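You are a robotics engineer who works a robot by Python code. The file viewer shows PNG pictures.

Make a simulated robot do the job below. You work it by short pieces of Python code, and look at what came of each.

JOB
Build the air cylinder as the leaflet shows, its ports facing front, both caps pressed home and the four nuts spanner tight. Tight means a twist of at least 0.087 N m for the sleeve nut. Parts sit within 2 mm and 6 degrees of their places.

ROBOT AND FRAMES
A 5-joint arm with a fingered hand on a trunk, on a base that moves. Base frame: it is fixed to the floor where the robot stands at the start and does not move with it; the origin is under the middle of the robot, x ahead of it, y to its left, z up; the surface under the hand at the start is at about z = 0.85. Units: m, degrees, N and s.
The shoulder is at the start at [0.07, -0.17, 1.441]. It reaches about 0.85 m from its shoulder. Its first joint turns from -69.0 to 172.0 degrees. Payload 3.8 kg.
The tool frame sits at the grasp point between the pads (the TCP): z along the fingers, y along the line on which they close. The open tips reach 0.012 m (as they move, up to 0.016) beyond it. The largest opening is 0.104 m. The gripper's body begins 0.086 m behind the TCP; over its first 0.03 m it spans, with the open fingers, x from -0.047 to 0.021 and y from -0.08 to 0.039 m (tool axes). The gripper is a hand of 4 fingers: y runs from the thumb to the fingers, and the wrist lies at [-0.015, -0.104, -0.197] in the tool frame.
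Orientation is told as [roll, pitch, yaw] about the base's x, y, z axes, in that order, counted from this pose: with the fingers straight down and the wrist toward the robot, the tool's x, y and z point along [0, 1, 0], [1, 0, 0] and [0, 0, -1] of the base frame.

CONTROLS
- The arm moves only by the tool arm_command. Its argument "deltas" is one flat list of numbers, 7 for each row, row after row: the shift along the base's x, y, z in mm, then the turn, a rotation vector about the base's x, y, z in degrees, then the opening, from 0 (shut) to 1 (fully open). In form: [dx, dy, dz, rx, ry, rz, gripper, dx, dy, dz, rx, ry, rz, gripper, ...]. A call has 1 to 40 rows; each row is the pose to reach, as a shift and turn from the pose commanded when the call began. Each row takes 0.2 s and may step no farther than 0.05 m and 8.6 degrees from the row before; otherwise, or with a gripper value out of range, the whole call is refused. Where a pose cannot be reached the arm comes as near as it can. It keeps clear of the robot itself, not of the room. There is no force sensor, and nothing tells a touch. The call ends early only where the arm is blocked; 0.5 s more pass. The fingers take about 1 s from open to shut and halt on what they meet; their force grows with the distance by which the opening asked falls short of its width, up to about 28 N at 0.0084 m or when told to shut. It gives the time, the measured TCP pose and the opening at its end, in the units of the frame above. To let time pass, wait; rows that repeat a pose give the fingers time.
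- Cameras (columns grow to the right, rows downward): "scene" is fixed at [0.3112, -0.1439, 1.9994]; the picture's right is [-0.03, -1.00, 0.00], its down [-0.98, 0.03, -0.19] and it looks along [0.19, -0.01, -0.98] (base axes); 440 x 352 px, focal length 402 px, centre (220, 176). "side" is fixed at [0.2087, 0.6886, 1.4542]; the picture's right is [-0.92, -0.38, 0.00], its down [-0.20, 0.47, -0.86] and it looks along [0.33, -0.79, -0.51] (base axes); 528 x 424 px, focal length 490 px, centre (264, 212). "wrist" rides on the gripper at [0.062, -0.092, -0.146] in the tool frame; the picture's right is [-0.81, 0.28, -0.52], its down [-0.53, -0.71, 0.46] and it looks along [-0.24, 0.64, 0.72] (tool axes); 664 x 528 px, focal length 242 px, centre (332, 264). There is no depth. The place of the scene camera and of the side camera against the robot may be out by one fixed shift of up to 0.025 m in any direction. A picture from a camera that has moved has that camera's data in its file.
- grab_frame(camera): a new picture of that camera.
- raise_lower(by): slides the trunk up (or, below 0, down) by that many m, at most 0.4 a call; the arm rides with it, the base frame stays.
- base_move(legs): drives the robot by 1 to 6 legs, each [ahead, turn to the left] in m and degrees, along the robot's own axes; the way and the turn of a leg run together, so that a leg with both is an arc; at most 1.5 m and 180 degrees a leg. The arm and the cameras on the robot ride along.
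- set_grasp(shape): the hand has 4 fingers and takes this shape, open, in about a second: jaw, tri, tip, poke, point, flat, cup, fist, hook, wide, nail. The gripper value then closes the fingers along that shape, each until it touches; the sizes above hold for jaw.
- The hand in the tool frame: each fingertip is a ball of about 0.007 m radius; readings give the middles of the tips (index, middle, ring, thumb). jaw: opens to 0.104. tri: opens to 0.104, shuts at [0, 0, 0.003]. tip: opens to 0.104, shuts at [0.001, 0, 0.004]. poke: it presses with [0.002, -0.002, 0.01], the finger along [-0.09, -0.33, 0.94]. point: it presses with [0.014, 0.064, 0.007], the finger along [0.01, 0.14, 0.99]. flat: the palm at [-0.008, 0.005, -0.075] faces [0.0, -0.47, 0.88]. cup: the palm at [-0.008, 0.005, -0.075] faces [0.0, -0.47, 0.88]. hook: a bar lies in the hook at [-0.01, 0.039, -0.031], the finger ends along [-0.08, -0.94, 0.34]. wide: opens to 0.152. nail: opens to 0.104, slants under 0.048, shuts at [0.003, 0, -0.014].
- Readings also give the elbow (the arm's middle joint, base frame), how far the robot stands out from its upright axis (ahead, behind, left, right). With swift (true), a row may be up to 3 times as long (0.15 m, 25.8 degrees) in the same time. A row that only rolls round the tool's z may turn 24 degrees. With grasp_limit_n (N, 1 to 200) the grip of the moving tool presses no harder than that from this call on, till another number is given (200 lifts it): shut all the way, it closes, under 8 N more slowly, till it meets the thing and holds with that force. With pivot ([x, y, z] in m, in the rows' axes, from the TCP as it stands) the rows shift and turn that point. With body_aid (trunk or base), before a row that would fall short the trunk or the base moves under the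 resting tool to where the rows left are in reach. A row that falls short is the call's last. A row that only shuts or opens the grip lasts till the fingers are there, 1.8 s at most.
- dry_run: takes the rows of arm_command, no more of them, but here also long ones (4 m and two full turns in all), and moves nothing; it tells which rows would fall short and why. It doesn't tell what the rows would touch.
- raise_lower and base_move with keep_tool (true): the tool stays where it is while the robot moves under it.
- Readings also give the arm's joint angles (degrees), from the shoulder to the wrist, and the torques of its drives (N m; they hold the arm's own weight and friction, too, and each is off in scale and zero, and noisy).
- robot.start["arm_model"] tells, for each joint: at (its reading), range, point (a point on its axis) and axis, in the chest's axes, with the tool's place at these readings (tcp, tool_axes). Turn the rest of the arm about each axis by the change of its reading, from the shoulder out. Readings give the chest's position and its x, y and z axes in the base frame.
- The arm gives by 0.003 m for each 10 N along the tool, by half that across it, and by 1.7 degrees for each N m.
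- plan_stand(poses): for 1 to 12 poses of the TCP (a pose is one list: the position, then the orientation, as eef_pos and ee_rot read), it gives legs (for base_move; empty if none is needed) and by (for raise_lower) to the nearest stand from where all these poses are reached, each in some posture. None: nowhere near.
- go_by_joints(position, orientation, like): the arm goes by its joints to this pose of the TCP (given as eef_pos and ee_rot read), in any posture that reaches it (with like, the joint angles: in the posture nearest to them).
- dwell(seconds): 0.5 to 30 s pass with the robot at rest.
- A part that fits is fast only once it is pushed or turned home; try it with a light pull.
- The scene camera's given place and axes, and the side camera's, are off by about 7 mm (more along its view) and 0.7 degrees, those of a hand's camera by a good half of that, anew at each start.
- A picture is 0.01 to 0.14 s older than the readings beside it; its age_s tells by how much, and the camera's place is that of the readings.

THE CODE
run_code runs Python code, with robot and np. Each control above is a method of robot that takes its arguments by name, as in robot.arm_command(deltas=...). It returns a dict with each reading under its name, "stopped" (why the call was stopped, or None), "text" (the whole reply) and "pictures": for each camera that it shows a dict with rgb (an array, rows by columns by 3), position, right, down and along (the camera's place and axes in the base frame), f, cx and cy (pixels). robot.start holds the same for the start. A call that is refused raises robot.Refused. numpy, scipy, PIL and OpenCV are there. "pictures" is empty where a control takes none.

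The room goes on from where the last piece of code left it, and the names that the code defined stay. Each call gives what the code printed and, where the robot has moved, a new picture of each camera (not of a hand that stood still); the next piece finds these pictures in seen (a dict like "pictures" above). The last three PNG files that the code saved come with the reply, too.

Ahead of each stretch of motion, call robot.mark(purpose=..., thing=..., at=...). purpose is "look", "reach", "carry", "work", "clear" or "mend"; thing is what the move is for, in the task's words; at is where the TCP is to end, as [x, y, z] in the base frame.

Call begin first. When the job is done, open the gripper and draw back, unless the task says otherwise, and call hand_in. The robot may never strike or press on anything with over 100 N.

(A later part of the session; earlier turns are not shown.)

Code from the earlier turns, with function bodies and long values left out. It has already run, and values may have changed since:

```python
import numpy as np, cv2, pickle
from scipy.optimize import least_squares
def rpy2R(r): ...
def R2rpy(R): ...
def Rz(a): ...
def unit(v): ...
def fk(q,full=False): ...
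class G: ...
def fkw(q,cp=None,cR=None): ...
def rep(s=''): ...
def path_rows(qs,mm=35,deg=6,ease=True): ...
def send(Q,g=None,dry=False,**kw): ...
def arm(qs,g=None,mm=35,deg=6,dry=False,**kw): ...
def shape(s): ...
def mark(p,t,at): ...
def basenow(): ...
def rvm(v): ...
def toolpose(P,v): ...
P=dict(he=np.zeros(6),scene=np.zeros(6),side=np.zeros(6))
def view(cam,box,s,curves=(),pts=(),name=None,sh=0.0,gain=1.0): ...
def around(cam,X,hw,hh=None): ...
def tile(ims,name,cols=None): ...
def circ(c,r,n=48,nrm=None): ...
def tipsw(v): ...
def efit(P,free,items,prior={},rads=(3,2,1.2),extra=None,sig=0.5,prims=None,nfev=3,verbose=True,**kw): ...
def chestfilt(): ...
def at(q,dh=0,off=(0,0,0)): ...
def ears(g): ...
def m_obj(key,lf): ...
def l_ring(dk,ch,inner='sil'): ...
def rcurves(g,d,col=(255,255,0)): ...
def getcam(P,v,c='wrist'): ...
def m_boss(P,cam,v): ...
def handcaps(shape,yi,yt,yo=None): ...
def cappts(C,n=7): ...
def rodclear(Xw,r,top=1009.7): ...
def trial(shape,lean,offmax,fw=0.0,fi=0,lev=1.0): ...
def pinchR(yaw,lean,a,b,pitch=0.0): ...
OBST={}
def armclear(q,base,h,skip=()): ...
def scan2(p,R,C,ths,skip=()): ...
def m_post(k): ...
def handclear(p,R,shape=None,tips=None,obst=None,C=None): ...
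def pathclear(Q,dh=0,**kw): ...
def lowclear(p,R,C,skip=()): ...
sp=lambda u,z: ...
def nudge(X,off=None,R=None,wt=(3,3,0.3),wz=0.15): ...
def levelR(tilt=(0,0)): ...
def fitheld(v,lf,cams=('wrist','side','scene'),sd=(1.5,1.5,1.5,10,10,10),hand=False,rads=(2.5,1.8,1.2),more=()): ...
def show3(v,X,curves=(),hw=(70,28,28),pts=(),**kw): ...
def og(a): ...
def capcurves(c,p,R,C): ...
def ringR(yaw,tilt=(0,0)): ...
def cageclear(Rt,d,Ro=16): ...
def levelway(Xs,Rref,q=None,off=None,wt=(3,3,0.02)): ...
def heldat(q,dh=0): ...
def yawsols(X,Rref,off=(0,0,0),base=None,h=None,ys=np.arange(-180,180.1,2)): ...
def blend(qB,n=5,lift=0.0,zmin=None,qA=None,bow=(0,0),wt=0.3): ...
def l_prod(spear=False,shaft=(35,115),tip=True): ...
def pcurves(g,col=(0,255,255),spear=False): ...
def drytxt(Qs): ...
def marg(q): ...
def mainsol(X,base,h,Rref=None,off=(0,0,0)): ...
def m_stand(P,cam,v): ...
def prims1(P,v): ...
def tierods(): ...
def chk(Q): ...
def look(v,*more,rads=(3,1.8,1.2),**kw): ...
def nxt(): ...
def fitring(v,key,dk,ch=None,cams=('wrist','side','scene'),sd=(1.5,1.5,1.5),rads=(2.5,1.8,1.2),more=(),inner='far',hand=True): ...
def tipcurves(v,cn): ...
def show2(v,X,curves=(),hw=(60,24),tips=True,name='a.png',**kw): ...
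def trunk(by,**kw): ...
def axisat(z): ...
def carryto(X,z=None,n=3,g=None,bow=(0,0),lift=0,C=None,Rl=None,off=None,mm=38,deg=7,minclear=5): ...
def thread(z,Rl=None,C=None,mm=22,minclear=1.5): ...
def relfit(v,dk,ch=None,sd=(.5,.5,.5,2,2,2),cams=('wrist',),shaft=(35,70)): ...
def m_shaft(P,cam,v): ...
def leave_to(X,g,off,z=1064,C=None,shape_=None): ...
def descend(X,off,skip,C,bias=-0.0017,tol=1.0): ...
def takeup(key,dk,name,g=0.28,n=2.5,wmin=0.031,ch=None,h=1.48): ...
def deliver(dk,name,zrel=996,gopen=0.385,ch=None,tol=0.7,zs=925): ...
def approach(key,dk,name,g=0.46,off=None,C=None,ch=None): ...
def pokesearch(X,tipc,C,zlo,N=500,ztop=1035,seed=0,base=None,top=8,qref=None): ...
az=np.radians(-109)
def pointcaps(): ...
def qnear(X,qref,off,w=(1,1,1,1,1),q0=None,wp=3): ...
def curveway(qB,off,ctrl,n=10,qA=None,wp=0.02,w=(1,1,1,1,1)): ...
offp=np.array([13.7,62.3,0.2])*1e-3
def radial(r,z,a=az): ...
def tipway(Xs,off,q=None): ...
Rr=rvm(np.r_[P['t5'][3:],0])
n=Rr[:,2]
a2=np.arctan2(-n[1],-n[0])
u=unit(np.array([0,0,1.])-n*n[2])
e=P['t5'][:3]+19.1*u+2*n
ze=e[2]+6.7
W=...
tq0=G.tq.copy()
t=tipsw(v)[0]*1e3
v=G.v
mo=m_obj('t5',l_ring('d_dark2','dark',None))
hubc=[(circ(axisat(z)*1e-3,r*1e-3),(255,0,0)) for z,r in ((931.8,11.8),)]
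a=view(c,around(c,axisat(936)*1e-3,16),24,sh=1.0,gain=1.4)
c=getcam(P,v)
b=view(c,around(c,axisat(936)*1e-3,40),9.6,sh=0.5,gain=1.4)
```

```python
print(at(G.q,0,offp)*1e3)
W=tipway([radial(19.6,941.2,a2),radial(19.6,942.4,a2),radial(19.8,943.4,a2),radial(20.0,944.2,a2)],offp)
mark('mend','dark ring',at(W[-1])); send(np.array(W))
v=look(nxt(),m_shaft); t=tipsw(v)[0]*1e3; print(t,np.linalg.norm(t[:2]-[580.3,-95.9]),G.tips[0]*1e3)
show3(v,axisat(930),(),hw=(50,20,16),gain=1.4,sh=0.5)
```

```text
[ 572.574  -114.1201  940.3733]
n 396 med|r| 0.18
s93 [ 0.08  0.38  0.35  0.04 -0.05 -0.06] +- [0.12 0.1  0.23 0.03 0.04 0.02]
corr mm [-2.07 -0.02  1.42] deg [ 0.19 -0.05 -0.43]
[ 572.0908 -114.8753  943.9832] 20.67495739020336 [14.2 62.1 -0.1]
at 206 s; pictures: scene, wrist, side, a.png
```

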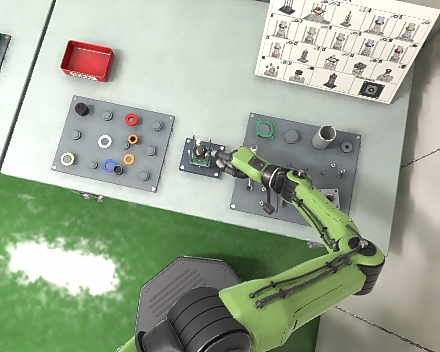

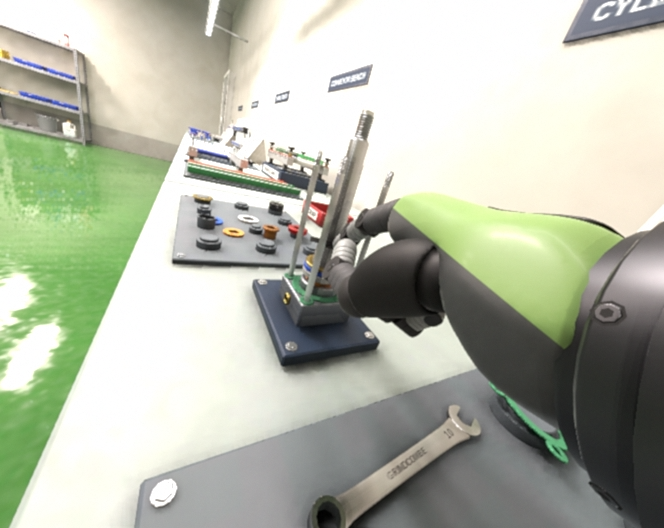

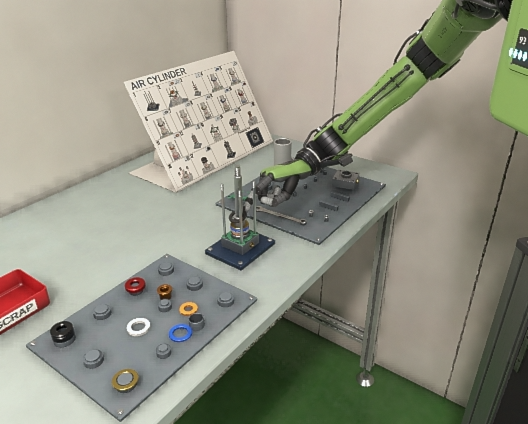

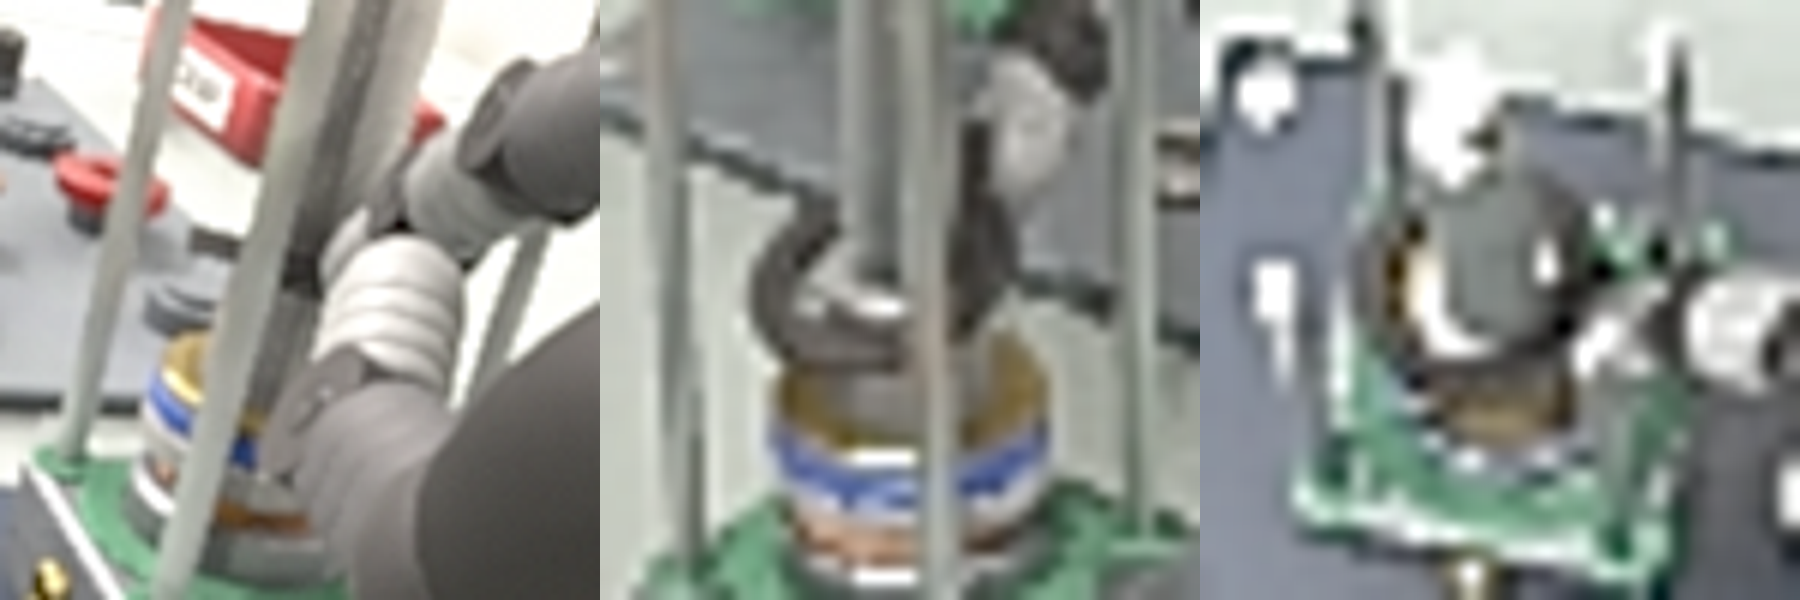

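```python
v=G.v; mo=m_obj('t5',l_ring('d_dark2','dark','sil'))
for x0 in ((582,-92,937,-8,3),(581,-92,936,-12,5),(582,-93,937,-4,2)):
    P['t5']=np.array(x0,float); efit(P,['t5'],[(v,'wrist',mo),(v,'side',mo),(v,'scene',mo)],prior=dict(t5=(P['t5'].copy(),[3,3,3,15,15])),rads=(2.5,2,1.3),prims=G.prims); print(P['t5'].round(1))
show3(v,axisat(936),rcurves(P['t5'],P['d_dark2'],(0,255,255))+hubc+[(circ(tipsw(v)[0],0.007),(255,0,255))],hw=(40,16,14),gain=1.4)
c=getcam(P,v,'scene'); a=view(c,around(c,axisat(936)*1e-3,14),27,sh=1.0,gain=1.2); c=getcam(P,v); b=view(c,around(c,axisat(936)*1e-3,40),9.6,sh=0.5,gain=1.4); tile([a,b],'b.png')
```

```text
n 82 med|r| 0.28
[581.8 -92.7 936.2 -19.3   8.8]
n 70 med|r| 0.17
[582.3 -93.2 934.6 -13.1   9.9]
n 93 med|r| 0.23
[582.4 -93.2 934.4 -10.2   9.6]
at 206 s; pictures: a.png, b.png
```

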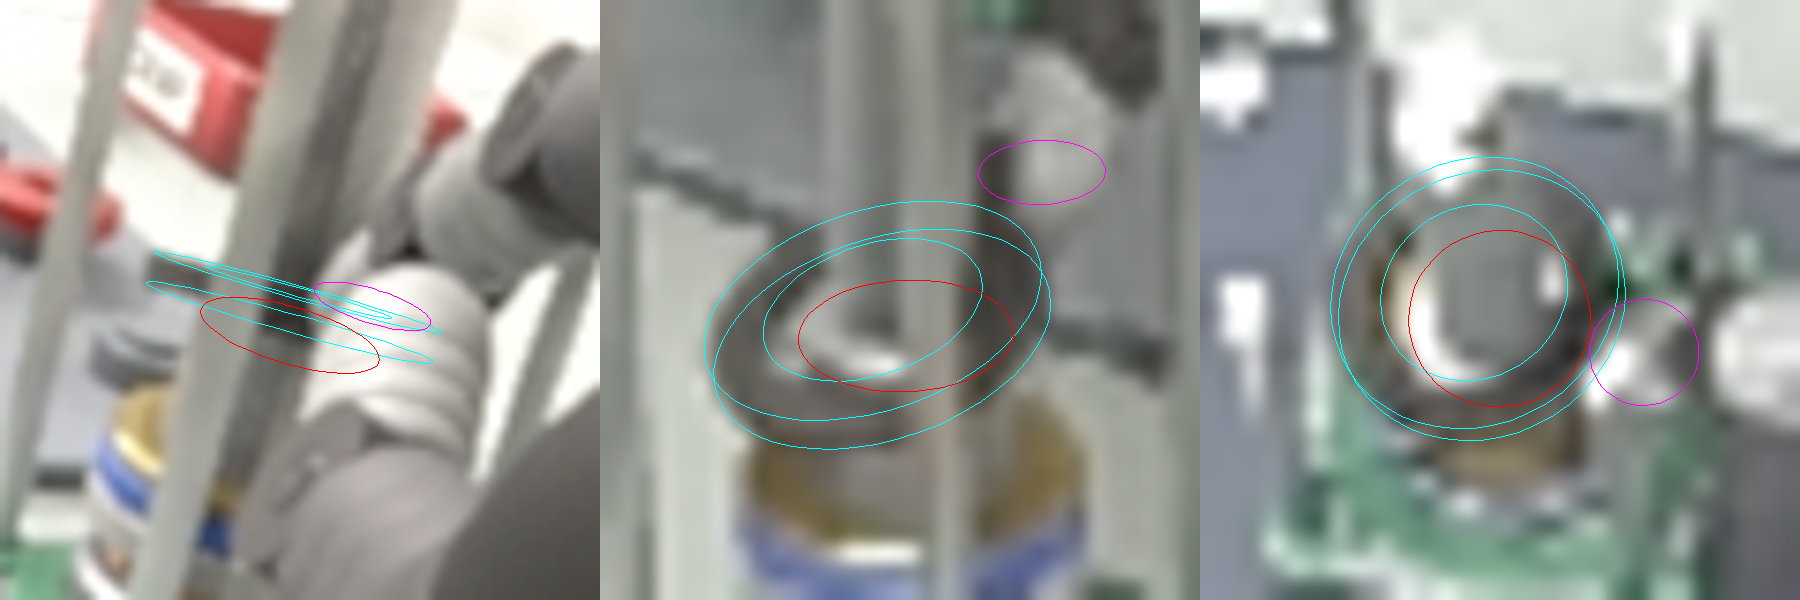

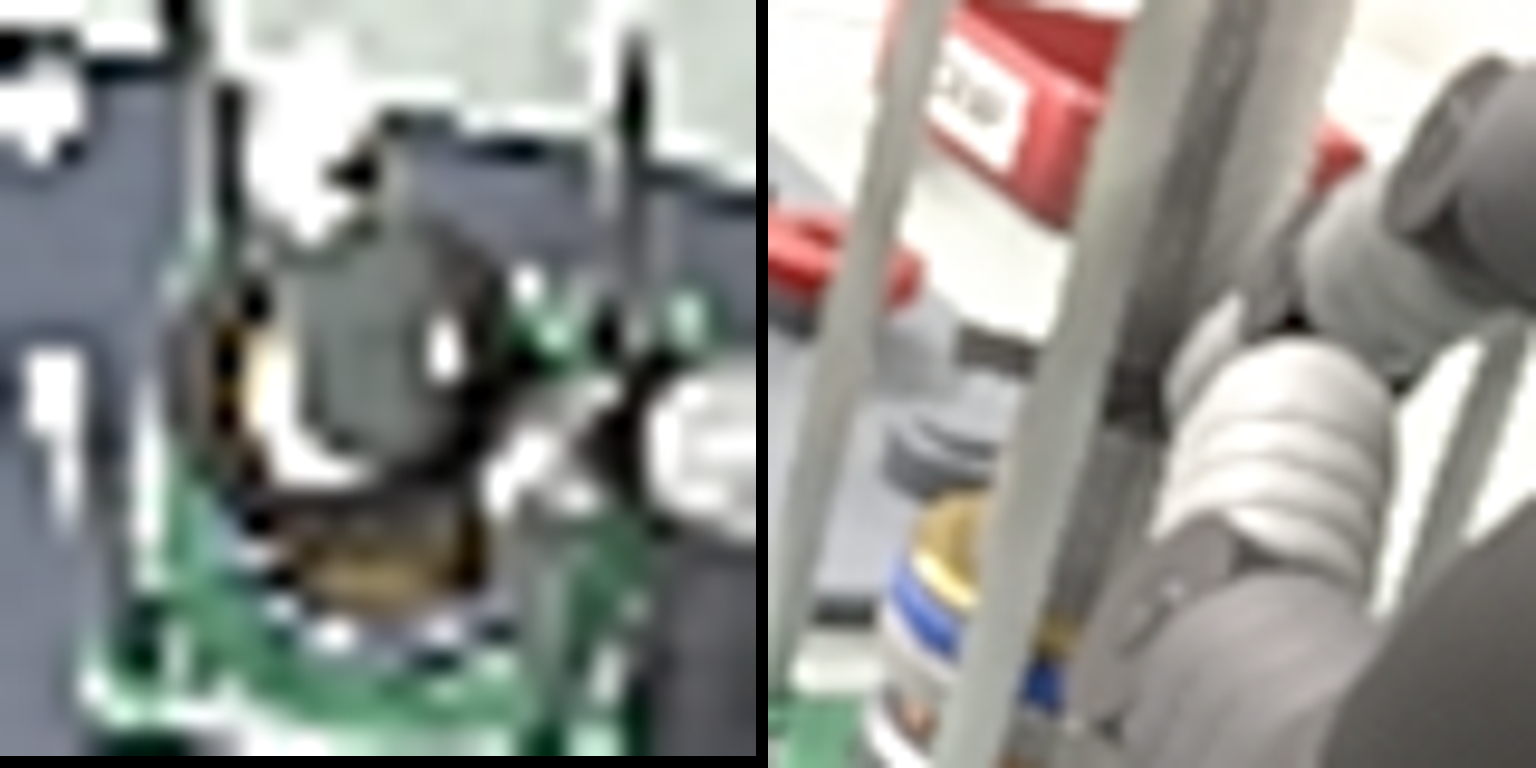

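```python
src='''
def pointcaps():
    C=handcaps('tip',0.5,-25)
    a=np.array([13.8,62.3,0.2]); d=np.array([13.7,61.5,-13.3]); pi=np.array([13.5,55.5,-37]); m=np.array([13,33,-76.])
    th=[np.array([18.3,31,-26.8]),np.array([19,17,-29.]),np.array([17,-5,-48.]),np.array([5,-20,-85.])]
    return [(a,d,7.0),(d,pi,8),(pi,m,9.5)]+C[3:9]+[(th[0],th[1],8),(th[1],th[2],10),(th[2],th[3],14)]+C[12:]
def pokesearch(X,tipc,C,zlo,N=500,ztop=1035,seed=0,base=None):
    rng=np.random.default_rng(seed); out=[]; Xp,rp=cappts(C); T=np.array(tierods()); base=basenow() if base is None else base
    cR=Rz(base[2]); tc=np.array(tipc)*1e-3
    for i in range(N):
        q=np.r_[rng.uniform(-50,50),rng.uniform(-8,80),rng.uniform(40,130),rng.uniform(-112,90),rng.uniform(-168,168)]
        def f(x):
            p,R=fk(np.r_[x[0],q[1],x[1],q[3:]]); return ((cR@(p+R@tc))[:2]+base[:2])*1e3-X[:2]
        s=least_squares(f,[q[0],q[2]],max_nfev=12)
        if s.cost>0.01: continue
        q[0],q[2]=s.x
        if marg(q)<3: continue
        p,R=fk(q); R=cR@R; h=zlo*1e-3-(cR@p+R@tc)[2]
        if h+(ztop-zlo)*1e-3>1.487 or h<1.1: continue
        Xw=(Xp-tipc)@R.T+np.r_[X[:2],zlo]
        d=np.hypot(np.maximum(np.linalg.norm(Xw[:,None,:2]-T[None,:,:2],axis=2)-T[:,2],0),np.maximum(Xw[:,2:3]-T[:,3],0))-rp[:,None]
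        if d.min()<2: continue
        pw=np.r_[X[:2],zlo]*1e-3-R@tc; lc=lowclear(pw,R,C)[0][0]; ac=armclear(q,base,h,skip=('cage',))[0]
        if lc<10 or ac<15: continue
        out.append((round(float(d.min()),1),round(h,3),q,R@unit(C[0][0]-C[0][1]),lc,ac,R))
    return out
def hs(d): return 'heading %.0f slope %.0f'%(np.degrees(np.arctan2(d[1],d[0])),np.degrees(np.arcsin(-d[2])))
'''
exec(src,globals()); open('lib37.py','w').write(src); Cp=pointcaps(); tipc=offp*1e3
a3=np.radians(62); res=pokesearch(radial(25,0,a3),tipc,Cp,921,N=9000,ztop=960); print(len(res))
res.sort(key=lambda r:-r[0])
for r in res[:16]: print(r[0],r[1],r[2].round(),hs(r[3]),'dorsal',hs(r[6][:,1]),r[4],r[5])
```

```text
2
3.7 1.408 [  13.   21.   95. -107. -100.] heading -50 slope 36 dorsal heading 134 slope 58 24.0 186
3.2 1.438 [  48.   16.   22. -105.  164.] heading -96 slope 87 dorsal heading -142 slope 2 24.0 161
at 206 s; pictures: none, as the robot has not moved
```

```python
def opencaps(shape):
    C=handcaps(shape,59,-43,59); th=[np.array([0,-60,2.]),np.array([0,-59,-17.]),np.array([0,-51,-49.]),np.array([0,-23,-85.])]
    C[9:12]=[(th[0],th[1],7.5),(th[1],th[2],8.5),(th[2],th[3],12)]; return C
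def front(C,i): return [C[i]]+[c for k,c in enumerate(C) if k!=i]
RES={}
for nm,C in (('thumb open',front(opencaps('tri'),9)),('thumb .46',front(handcaps('tri',31,-31),9)),('jaw ring',front(opencaps('jaw'),6)),('tri middle',front(opencaps('tri'),3))):
    res=pokesearch(radial(25,0,a3),C[0][0],C,921,N=5000,ztop=960); res.sort(key=lambda r:-r[0]); RES[nm]=(C,res); print(nm,len(res))
    for r in res[:5]: print('  ',r[0],r[1],r[2].round(),hs(r[3]),R2rpy(r[6]).round(),r[4],r[5])
```

```text
thumb open 39
   6.3 1.365 [  3.  27. 103. -77.   7.] heading -78 slope 66 [-23.   3.  27.] 23.5 147
   6.3 1.209 [  8.  38. 127. -96.  22.] heading -51 slope 66 [-23. -12.  18.] 23.5 24
   6.3 1.263 [  15.   30.  109. -103.   11.] heading -100 slope 64 [-24.   8.  14.] 23.5 62
   6.3 1.26 [  19.   28.  104. -107.    5.] heading -109 slope 59 [-25.  15.  15.] 23.5 62
   6.3 1.269 [ 11.  33. 113. -99.  24.] heading -93 slope 71 [-19.   0.   7.] 23.5 70
thumb .46 18
   6.3 1.28 [  10.   30.  115. -103.   11.] heading -50 slope 64 [-25.   8.  16.] 23.5 72
   6.3 1.28 [  14.   28.  110. -107.    5.] heading -63 slope 65 [-26.  15.  17.] 23.5 72
   6.3 1.28 [   7.   24.  117. -100.  -35.] heading -40 slope 54 [-38.  25.  54.] 23.1 64
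   6.3 1.36 [  6.  24. 104. -89.  -6.] heading -50 slope 64 [-28.  16.  33.] 23.5 140
   6.3 1.321 [  6.  21. 111. -95. -46.] heading -41 slope 54 [-36.  32.  64.] 16.2 102
jaw ring 3
   4.3 1.441 [   8.   19.   95. -106.    3.] heading -137 slope 46 [-23.  37.  16.] 16.5 190
   3.3 1.416 [   1.   20.  107. -102.   21.] heading -144 slope 61 [-18.  23.   8.] 17.3 184
   2.5 1.367 [   1.   22.  116. -108.   21.] heading -140 slope 64 [-19.  19.   8.] 17.0 146
tri middle 0
at 206 s; pictures: none, as the robot has not moved
```

```python
Ct_=RES['thumb open'][0]; offth=np.array([0,-60,2.])*1e-3
def cost(q,X,C,off,zlo):
    dh=(zlo-at(q,0,off)[2]*1e3)*1e-3; p=at(q,dh); R=G.dR@fkw(q)[1]
    return handclear(p,R,C=C[1:])[0][0],dh
best=[]
for lean in (-22,-26,-30,-34):
    for pitch in (0,6,12):
        Rr=rpy2R([lean,pitch,0]); s=[x for x in yawsols(radial(29,1040,a3),Rr,offth,h=1.48) if x[1][1]<60 and x[1][3]<0]
        for yw,q in s:
            R=fkw(q)[1]; p=radial(25,921,a3)*1e-3-R@offth; print(lean,pitch,round(yw),q.round(),round(marg(q)),handclear(p,R,C=[(0.5*(Ct_[0][0]+Ct_[0][1]),Ct_[0][1],7.5)]+Ct_[1:]),lowclear(p,R,Ct_))
```

```text
-22 0 27 [  2.  27. 105. -74.   9.] 37 ((8.7, 0, 0), 909.0) [(23.5, 'block', 0), (49.5, 'ltray', 1)]
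-22 6 24 [  7.  26. 101. -81.   8.] 34 ((8.0, 0, 0), 896.6) [(23.5, 'block', 0), (37.6, 'ltray', 1)]
-22 12 20 [ 11.  25.  96. -86.   7.] 29 ((7.3, 0, 0), 884.4) [(23.5, 'block', 0), (28.0, 'ltray', 1)]
-26 0 36 [  0.  27. 107. -70.   1.] 36 ((9.6, 0, 0), 908.5) [(23.5, 'block', 0), (41.1, 'postB', 1)]
-26 6 34 [  4.  25. 103. -77.  -2.] 34 ((9.1, 0, 0), 896.1) [(23.5, 'block', 0), (32.1, 'postB', 1)]
-26 12 33 [  8.  23.  99. -82.  -6.] 33 ((8.7, 0, 0), 883.8) [(23.5, 'block', 0), (24.3, 'ltray', 1)]
-30 0 44 [ -2.  26. 108. -67.  -7.] 35 ((10.5, 0, 0), 908.0) [(23.5, 'block', 0), (37.6, 'postB', 1)]
-30 6 43 [  2.  24. 106. -73. -11.] 33 ((10.1, 0, 0), 895.6) [(23.5, 'block', 0), (26.0, 'postB', 1)]
-30 12 43 [  5.  22. 102. -78. -16.] 32 ((9.9, 0, 0), 883.4) [(15.4, 'postB', 1), (23.5, 'block', 0)]
-34 0 51 [ -4.  26. 110. -62. -13.] 34 ((8.1, 1, 10), 907.5) [(23.5, 'block', 0), (36.9, 'postB', 1)]
-34 6 50 [ -1.  23. 108. -69. -18.] 33 ((10.3, 1, 10), 895.1) [(23.5, 'block', 0), (25.0, 'postB', 1)]
-34 12 52 [  2.  22. 105. -74. -24.] 31 ((11.0, 0, 0), 882.9) [(14.8, 'postB', 1), (23.4, 'ltray', 1)]
at 206 s; pictures: none, as the robot has not moved
```

```python
src='''
def clearfun(C,obst=None,floor=890,n=4):
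    X,r=cappts(C,n); T=np.array(obst if obst is not None else tierods()+[v for k,v in OBST.items() if k!='cage'])
    def f(q,dh=0):
        p,R=fkw(q); W=(p+G.dp+[0,0,dh])*1e3+X@R.T
        d=np.hypot(np.maximum(np.linalg.norm(W[:,None,:2]-T[None,:,:2],axis=2)-T[:,2],0),np.maximum(W[:,2:3]-T[:,3],0)).min(1)-r
        return np.minimum(d,W[:,2]-r-floor)
    return f
def optpath(qB,C,init=None,n=9,want=25,qA=None,wt=0.12,**kw):
    qA=G.q if qA is None else qA; cf=clearfun(C,**kw); t=np.arange(1,n)/n
    x0=np.array([qA+a*(qB-qA) for a in t]) if init is None else np.array(init)
    c0,c1=max(cf(qA).min(),1),max(cf(qB).min(),1); m=len(x0)+1; tt=np.arange(1,2*m)/(2*m); need=np.minimum(want,np.minimum(c0+150*tt,c1+150*(1-tt)))
    def f(x):
        Q=np.r_[[qA],x.reshape(-1,5),[qB]]; M=np.empty((2*m-1,5)); M[0::2]=0.5*(Q[1:]+Q[:-1]); M[1::2]=Q[1:-1]
        Pp=np.array([fk(q)[0] for q in Q])*1e3
        pen=[np.sqrt((np.maximum(w-cf(q),0)**4).sum()**0.5) for q,w in zip(M,need)]
        lim=np.array([max(4-marg(q),0) for q in Q[1:-1]])
        return np.r_[0.3*np.diff(Q,axis=0).ravel(),0.5*np.diff(Q,2,axis=0).ravel(),wt*np.diff(Pp,axis=0).ravel(),wt*np.diff(Pp,2,axis=0).ravel(),3*np.array(pen),5*lim]
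    s=least_squares(f,x0.ravel(),max_nfev=25,diff_step=None); return list(s.x.reshape(-1,5))+[qB]
'''
exec(src,globals()); open('lib38.py','w').write(src)
qout=qnear(radial(32,949,a2),G.q,offp)
yw,qT=[x for x in yawsols(radial(42,1040,a3),rpy2R([-27,0,0]),offth,h=1.48) if x[1][1]<60 and x[1][3]<0][0]
dh=1.48-G.hc; hc0=G.hc; G.hc=1.48; chestfilt()
try:
    init=[qout+a*(qT-qout)+4*a*(1-a)*np.array([0,0,25,0,0]) for a in np.arange(1,9)/9]
    Wt_=optpath(qT,Cp,init=init,qA=qout); q_=G.q; G.q=qout; Q=path_rows(Wt_,mm=40,deg=8); G.q=q_
    for q in Q: print((at(q,0,offp)*1e3).round(),q.round(),handclear(at(q),G.dR@fkw(q)[1],C=Cp),armclear(q,basenow(),G.hc))
finally: G.hc=hc0; chestfilt()
```

```text
[ 556. -114. 1036.] [-41.  56.  82.  37.  62.] ((17.4, 5, 0), 1011.5) (135, 'wrist', 'cage')
[ 533.  -87. 1041.] [-41.  54.  86.  35.  56.] ((33.1, 2, 5), 1015.1) (124, 'wrist', 'cage')
[ 515.  -53. 1047.] [-41.  50.  92.  31.  47.] ((33.7, 2, 8), 1019.7) (109, 'wrist', 'cage')
[ 524.  -19. 1049.] [-38.  45.  97.  22.  38.] ((34.3, 2, 7), 1023.2) (88, 'wrist', 'cage')
[ 543.    6. 1049.] [-34.  41. 101.  11.  31.] ((32.8, 1, 7), 1026.8) (70, 'wrist', 'cage')
[ 566.   22. 1049.] [-31.  38. 105.  -0.  25.] ((31.4, 1, 7), 1031.2) (57, 'wrist', 'cage')
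[ 589.   32. 1049.] [-27.  36. 107. -11.  20.] ((38.6, 5, 7), 1036.2) (51, 'wrist', 'cage')
[ 611.   37. 1048.] [-22.  33. 109. -22.  15.] ((46.0, 5, 6), 1040.6) (51, 'wrist', 'cage')
[ 633.   38. 1044.] [-17.  31. 110. -34.  11.] ((54.6, 5, 6), 1037.4) (54, 'wrist', 'cage')
[ 652.   37. 1043.] [-12.  29. 110. -45.   6.] ((66.8, 5, 6), 1036.0) (63, 'wrist', 'cage')
[ 669.   34. 1040.] [ -6.  27. 109. -56.   2.] ((74.9, 0, 4), 1032.8) (74, 'wrist', 'cage')
[ 680.   30. 1038.] [ -1.  25. 107. -65.  -2.] ((80.9, 0, 4), 1030.7) (86, 'wrist', 'cage')
[ 685.   28. 1037.] [  2.  25. 106. -69.  -4.] ((83.9, 0, 4), 1030.0) (92, 'wrist', 'cage')
at 206 s; pictures: none, as the robot has not moved
```

```python
mark('mend','dark ring',at(qT,1.48-G.hc)); arm(qout,mm=10); trunk(1.48-G.hc); Q=path_rows(Wt_,mm=40,deg=8)
if chk(Q):
    send(Q); shape('tri'); rep(); print(G.tips*1e3); v=look(nxt(),m_shaft); print(tipsw(v)[3]*1e3)
    P['t5']=np.r_[581.5,-93.5,933.6,-22,13]; mo=m_obj('t5',l_ring('d_dark2','dark',None))
    efit(P,['t5'],[(v,'wrist',mo),(v,'side',mo),(v,'scene',mo)],prior=dict(t5=(P['t5'].copy(),[3,3,3,15,15])),rads=(2.5,2,1.3),prims=G.prims); print(P['t5'].round(1))
    show3(v,axisat(936),rcurves(P['t5'],P['d_dark2'],(0,255,255)),hw=(40,16,14),gain=1.4)
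```

```text
t212.2 p [ 0.6443 -0.0212  1.0431] rpy [-26.8  -0.1  39.3] w0.0968 h1.4800 base [ 0.0288 -0.0272 37.    ] | meas-model mm [-1.5 -1.   1.3] deg [ 0.2  0.1 -0.1]
[[  9.5  57.9   2.9]
 [ -9.1  56.1   3.9]
 [-25.2  -8.  -56.1]
 [  1.2 -54.4   3.4]]
n 397 med|r| 0.23
s94 [-0.07 -0.64 -0.93 -0.07 -0.02  0.02] +- [0.11 0.12 0.12 0.03 0.04 0.02]
corr mm [-1.53 -0.71  1.1 ] deg [ 0.23  0.08 -0.09]
[ 602.4818  -55.7499 1039.2316]
n 62 med|r| 0.09
[582.1 -92.7 934.6 -13.4  10.1]
at 213 s; pictures: scene, wrist, side, a.png
```

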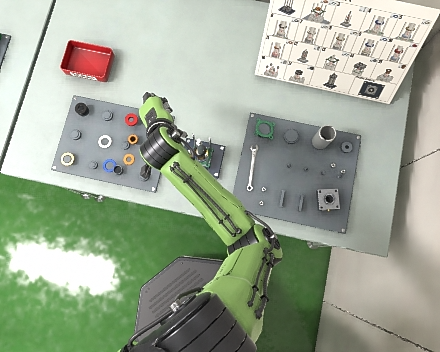

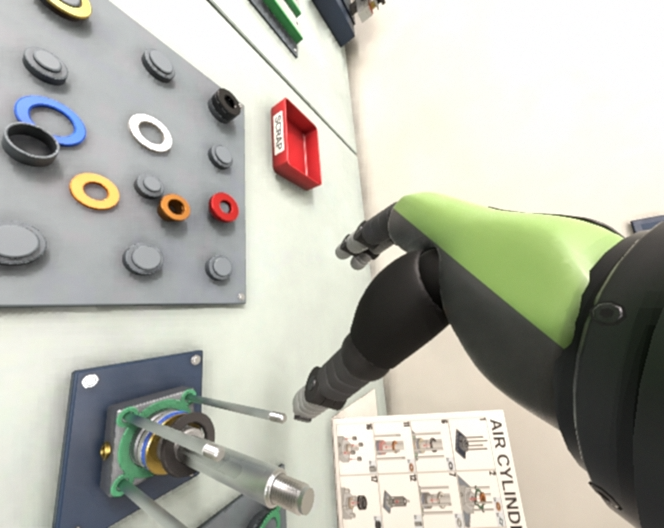

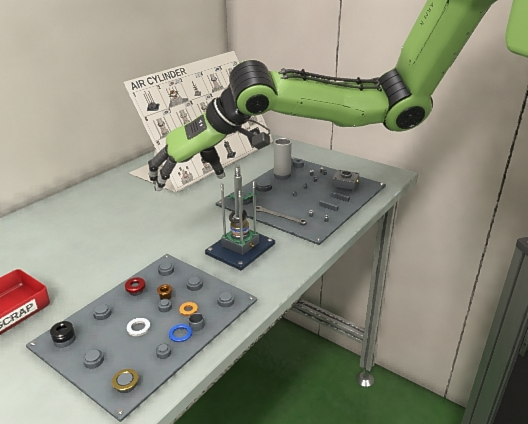

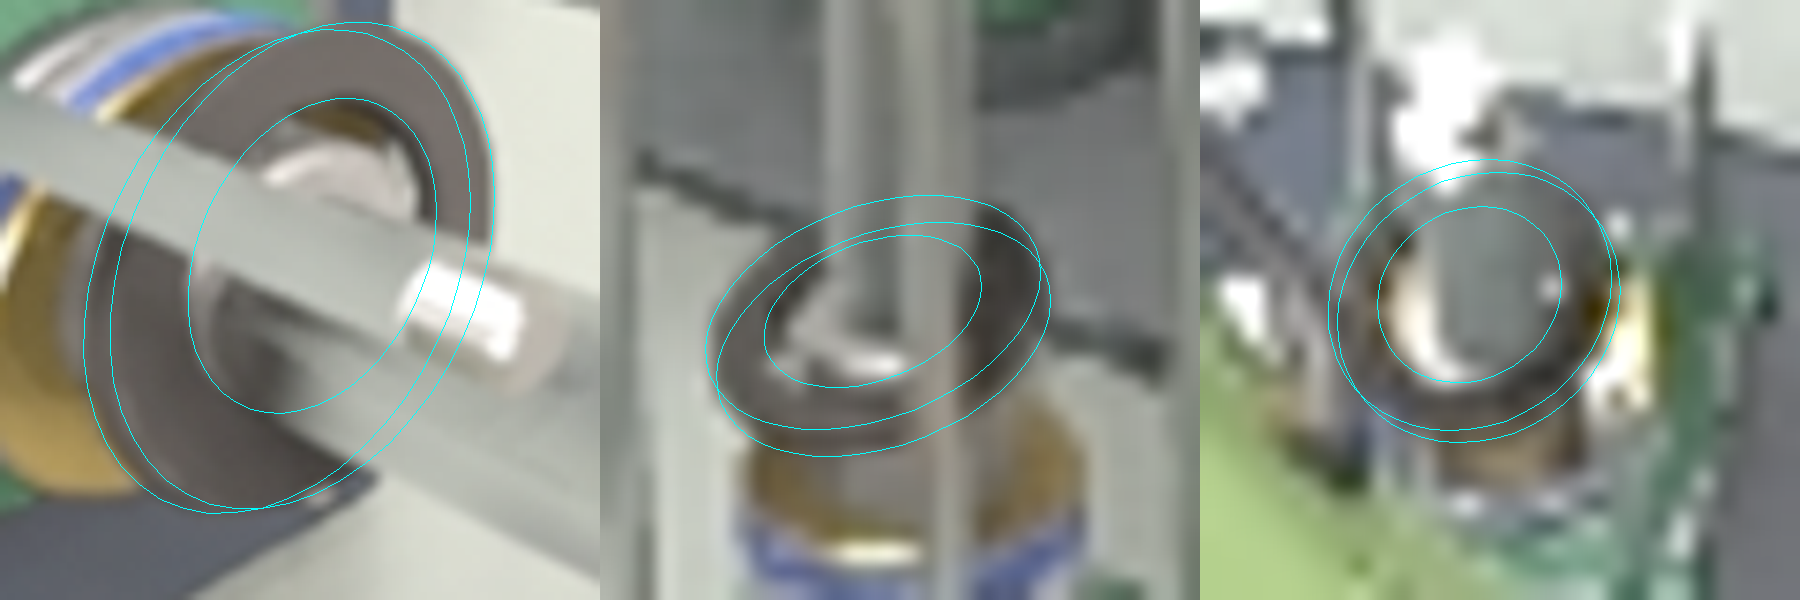

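```python
a3=np.radians(59); offth=np.array([0.5,-58,2.5])*1e-3
print(G.tips[3]*1e3)
q=qnear(radial(38,at(G.q,0,offth)[2]*1e3,a3),G.q,offth); dh=(926-at(q,0,offth)[2]*1e3)*1e-3-0.001; R=G.dR@fkw(q)[1]
hc_=handclear(at(q,dh),R,C=Ct_); lc=lowclear(at(q,dh),R,Ct_); ac=armclear(q,basenow(),G.hc+dh); print(hc_,lc,ac)
if hc_[0][0]>4 and lc[0][0]>10 and ac[0]>10:
    mark('mend','dark ring',at(q,dh)); send([q]); trunk(dh); v=look(nxt(),m_shaft); t=tipsw(v)[3]*1e3; print(t,np.linalg.norm(t[:2]-[580.3,-95.9]),np.degrees(np.arctan2(t[1]+95.9,t[0]-580.3)),G.tips[3]*1e3)
    show2(v,radial(15,930,a3),rcurves(P['t5'],P['d_dark2'],(0,255,255)),hw=(70,22),gain=1.3)
```

```text
[  1.2 -54.4   3.4]
((7.0, 0, 0), 912.0) [(28.6, 'block', 0), (41.3, 'postB', 1)] (-2, 'wrist', 'cage')
at 213 s; pictures: none, as the robot has not moved
```

```python
for k in range(len(Ct_)): print(k,handclear(at(q,dh),R,C=[Ct_[k]])[0][:2],end='; ')
Cw=[(np.array([-15.,-62,-141]),np.array([-15.,-104,-197]),42)]
print(handclear(at(q,dh),R,C=Cw), armclear(q,basenow(),G.hc+dh,skip=('cage',)))
p,R_=toolpose(P,v); ims=[]
for cn,h in (('side',70),('scene',60)):
    c=getcam(P,v,cn); ims.append(view(c,around(c,p+R_@[0,-0.04,-0.08],h),450/h,curves=capcurves(c,p,R_,Ct_),gain=1.5))
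tile(ims,'a.png')
```

```text
0 (7.0, 0); 1 (111.7, 0); 2 (107.3, 0); 3 (102.6, 0); 4 (112.0, 0); 5 (111.9, 0); 6 (92.3, 0); 7 (49.7, 0); 8 (53.5, 0); 9 (76.3, 0); 10 (14.8, 0); 11 (24.0, 1); 12 (74.8, 0); 13 (59.3, 0); 14 (46.8, 0); 15 (35.8, 0); 16 (26.6, 1); 17 (85.8, 1); ((22.6, 1, 0), 1017.6) (146, 'upper', 'table')
at 213 s; pictures: a.png
```

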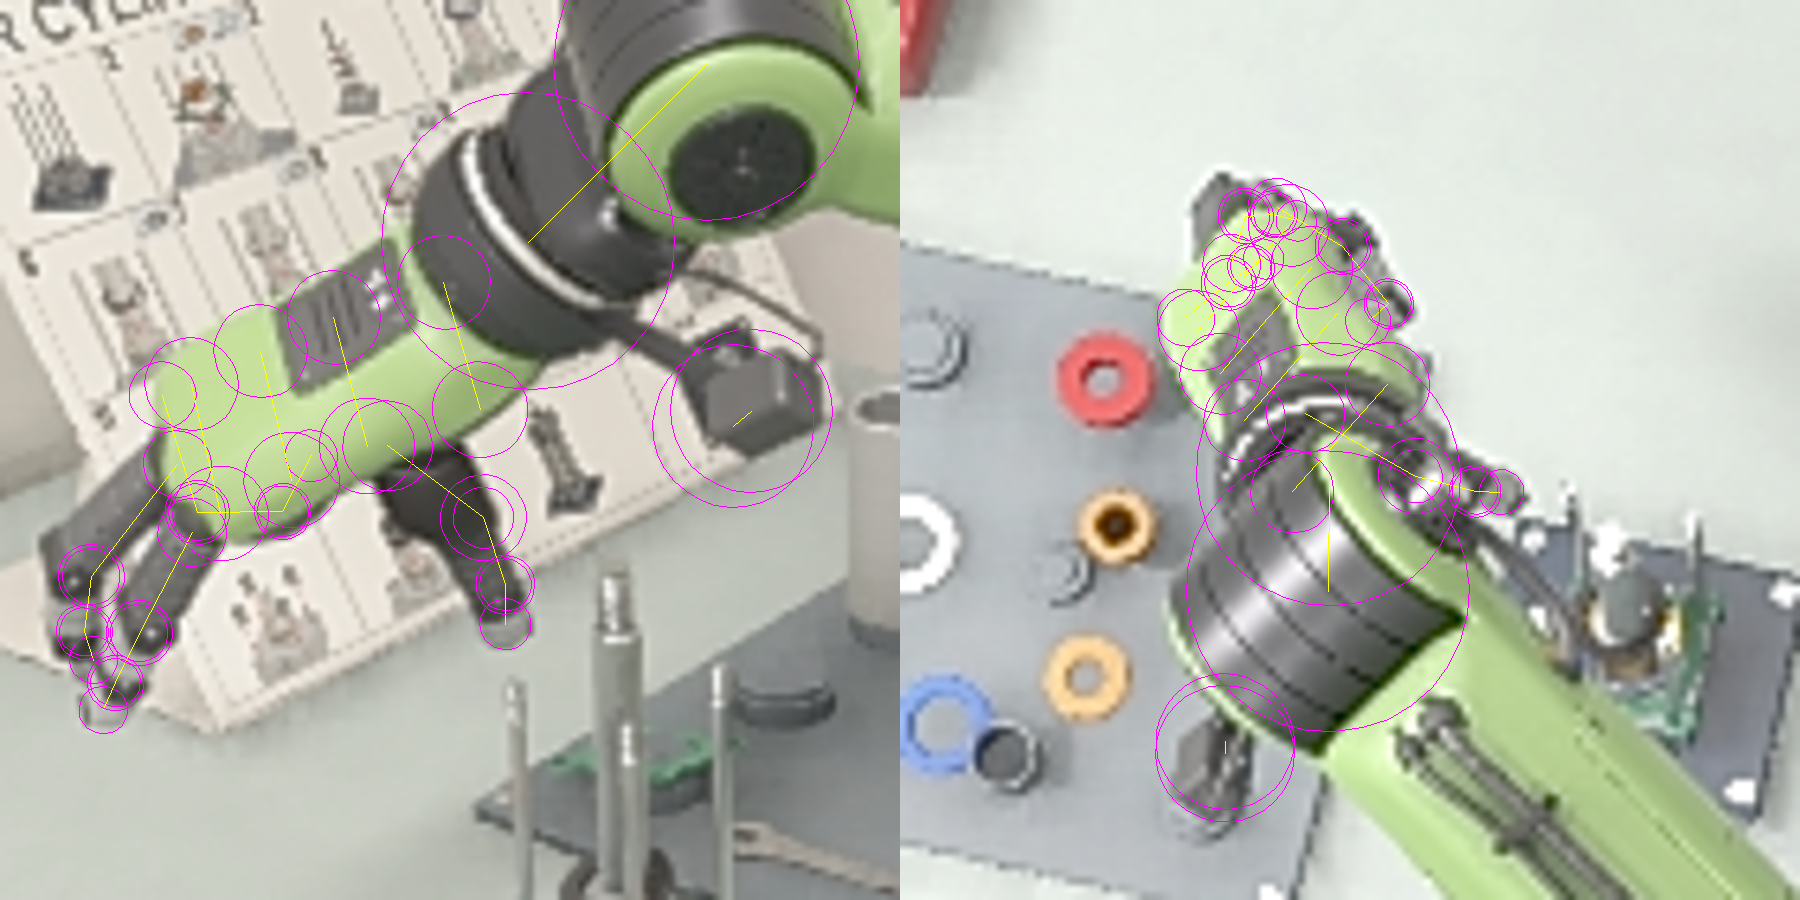

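```python
mark('mend','dark ring',at(q,dh)); send([q]); trunk(dh); v=look(nxt(),m_shaft); t=tipsw(v)[3]*1e3; print(t,np.linalg.norm(t[:2]-[580.3,-95.9]),np.degrees(np.arctan2(t[1]+95.9,t[0]-580.3)),G.tips[3]*1e3)
show2(v,radial(15,930,a3),rcurves(P['t5'],P['d_dark2'],(0,255,255)),hw=(70,22),gain=1.3)
```

```text
n 294 med|r| 0.24
s95 [ 0.19 -0.7   0.26  0.02  0.15  0.08] +- [0.06 0.06 0.13 0.04 0.04 0.02]
corr mm [-0.58 -0.3   2.65] deg [ 0.27  0.05 -0.08]
[600.2071 -63.758  927.1788] 37.80746453035364 58.22802158150197 [  0. -59.   2.]
at 215 s; pictures: scene, wrist, side, a.png
```

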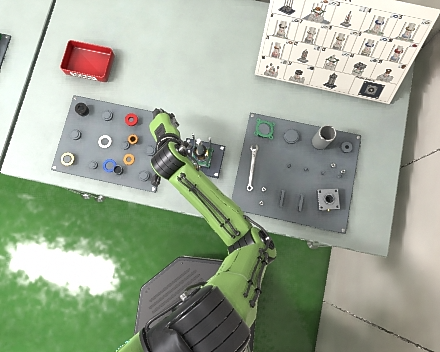

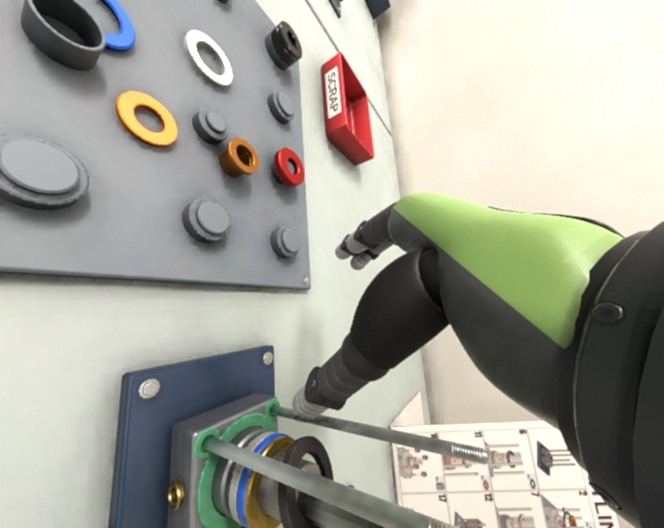

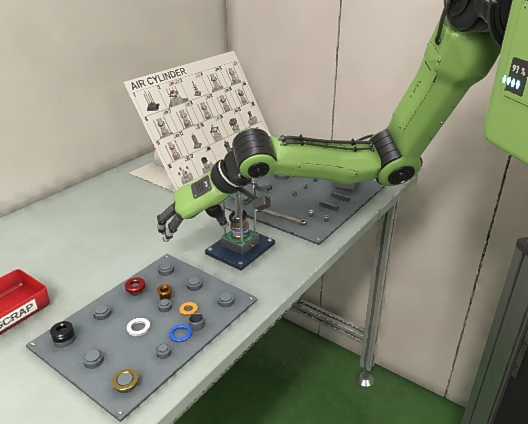

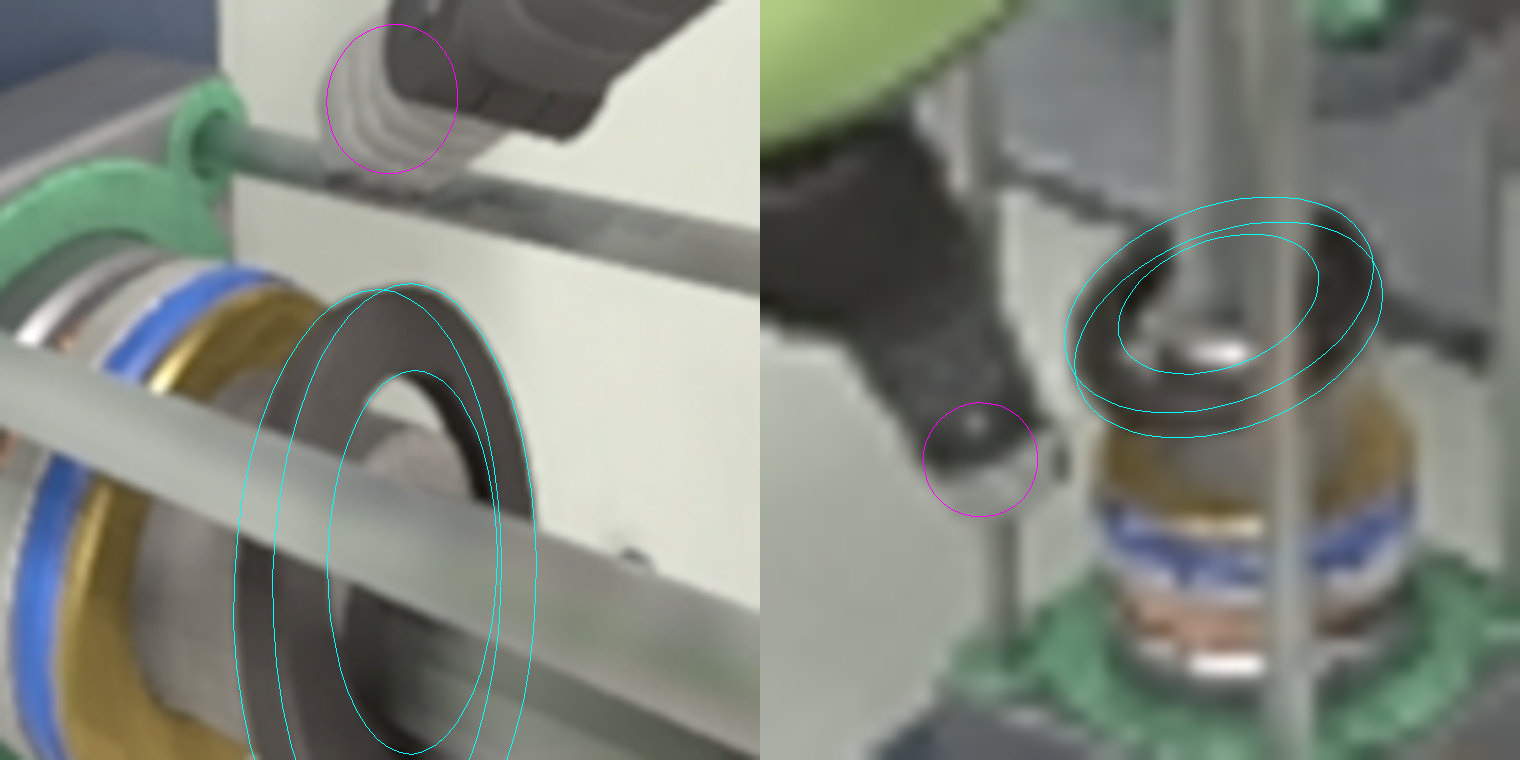

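```python
offth=np.array([0,-59.5,2.0])*1e-3; a3=np.radians(60)
W=tipway([radial(34,927,a3),radial(30.5,926.8,a3),radial(28.5,927,a3),radial(27,927.6,a3),radial(25.8,928.6,a3)],offth)
print(handclear(at(W[-1]),G.dR@fkw(W[-1])[1],C=Ct_))
tq0=G.tq.copy(); mark('mend','dark ring',at(W[-1])); send(np.array(W)); print(G.tq-tq0)
v=look(nxt(),m_shaft); t=tipsw(v)[3]*1e3; print(t,np.linalg.norm(t[:2]-[580.3,-95.9]),G.tips[3]*1e3)
show2(v,radial(8,928,a3),(),hw=(70,22),gain=1.3,tips=False)
```

```text
((5.5, 0, 0), 912.0)
[-0.28  0.74 -0.41 -0.25 -0.04]
n 298 med|r| 0.26
s96 [ 0.36 -1.35  0.33  0.06  0.08  0.03] +- [0.06 0.06 0.12 0.03 0.04 0.02]
corr mm [-0.53 -0.92  2.1 ] deg [ 0.21  0.11 -0.09]
[594.3096 -72.6528 927.3487] 27.142229168681624 [  0.8 -57.7   2.4]
at 217 s; pictures: scene, wrist, side, a.png
```

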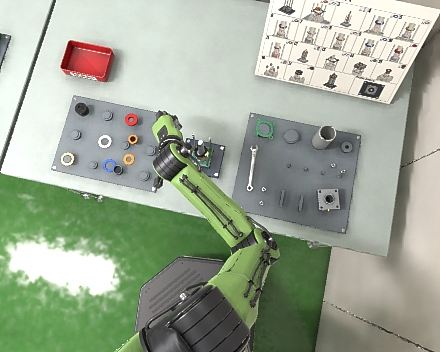

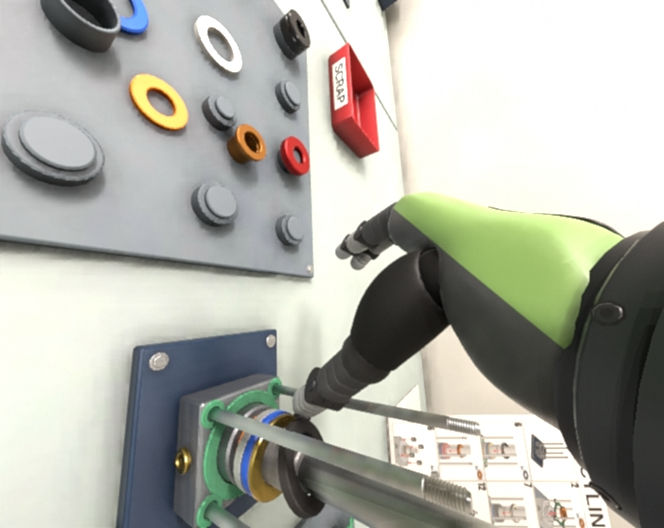

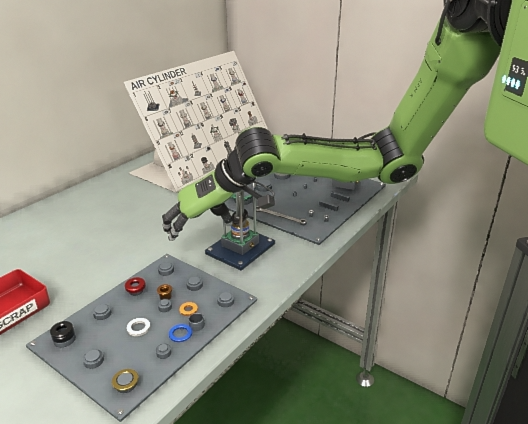

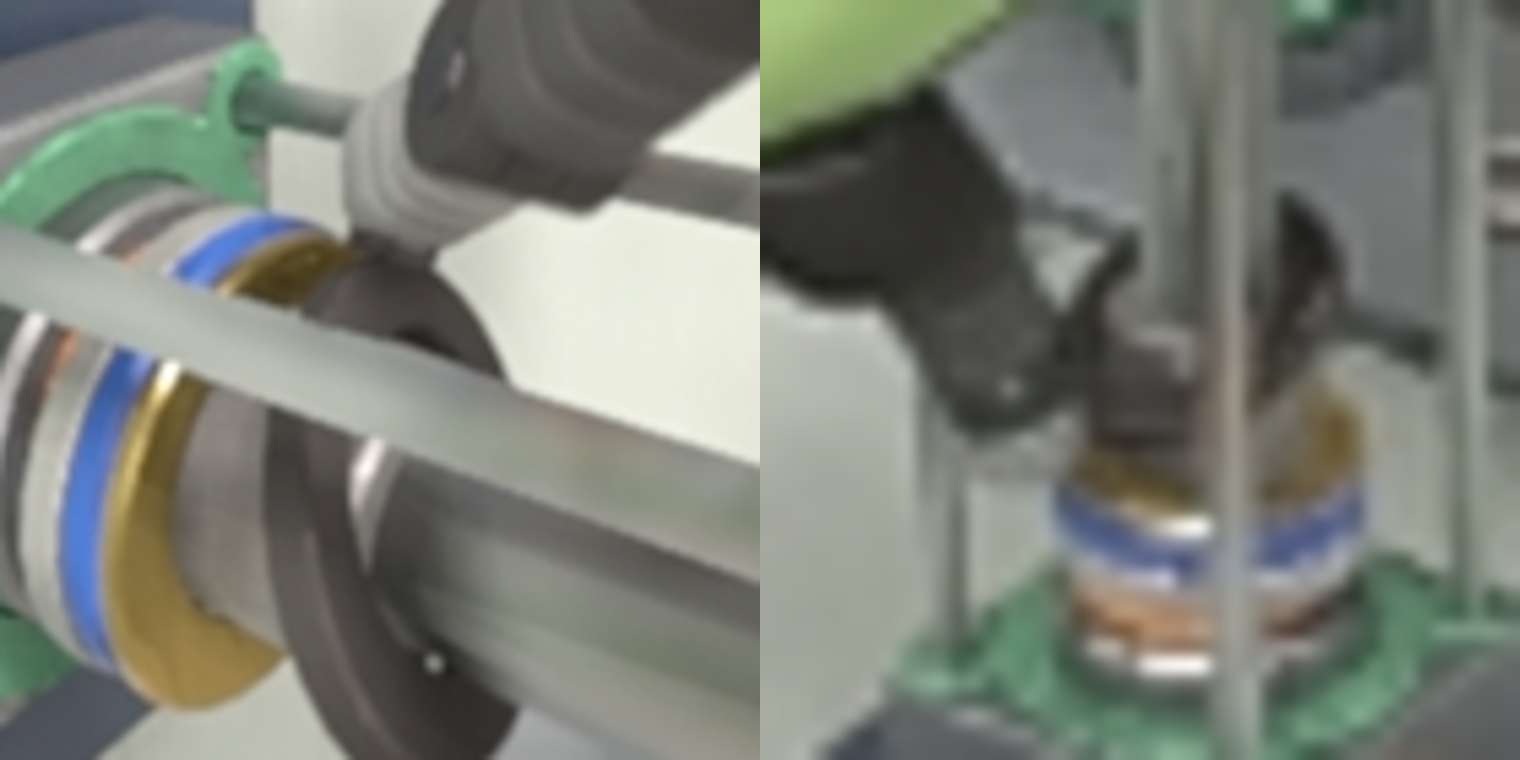

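```python
def fitdark(v,x0):
    P['t5']=np.array(x0,float); mo=m_obj('t5',l_ring('d_dark2','dark',None))
    efit(P,['t5'],[(v,'wrist',mo),(v,'side',mo),(v,'scene',mo)],prior=dict(t5=(P['t5'].copy(),[3,3,3,15,15])),rads=(3,2,1.3),prims=G.prims); print(P['t5'].round(1),'tilt %.0f'%np.hypot(*P['t5'][3:]))
fitdark(v,(581,-94.5,934,-21,12)); print(at(G.q,0,offth)*1e3)
W=tipway([radial(25.7,930,a3),radial(25.7,931.5,a3),radial(25.9,933,a3)],offth)
tq0=G.tq.copy(); mark('mend','dark ring',at(W[-1])); send(np.array(W)); print(G.tq-tq0)
v=look(nxt(),m_shaft); t=tipsw(v)[3]*1e3; print(t,np.linalg.norm(t[:2]-[580.3,-95.9]),G.tips[3]*1e3)
show2(v,radial(8,928,a3),(),hw=(70,22),gain=1.3,tips=False)
```

```text
n 65 med|r| 0.21
[580.2 -95.  933.7 -19.9  18.4] tilt 27
[593.2639 -74.1765 928.1393]
[-0.47  0.03  0.51  0.24  0.09]
n 314 med|r| 0.24
s97 [-0.35 -0.52 -0.02 -0.02  0.17  0.02] +- [0.06 0.06 0.1  0.03 0.04 0.02]
corr mm [-1.21 -0.82  1.86] deg [0.14 0.08 0.19]
[593.8614 -71.5004 932.1048] 27.915056536841654 [  1.1 -57.3   2.1]
at 218 s; pictures: scene, wrist, side, a.png
```

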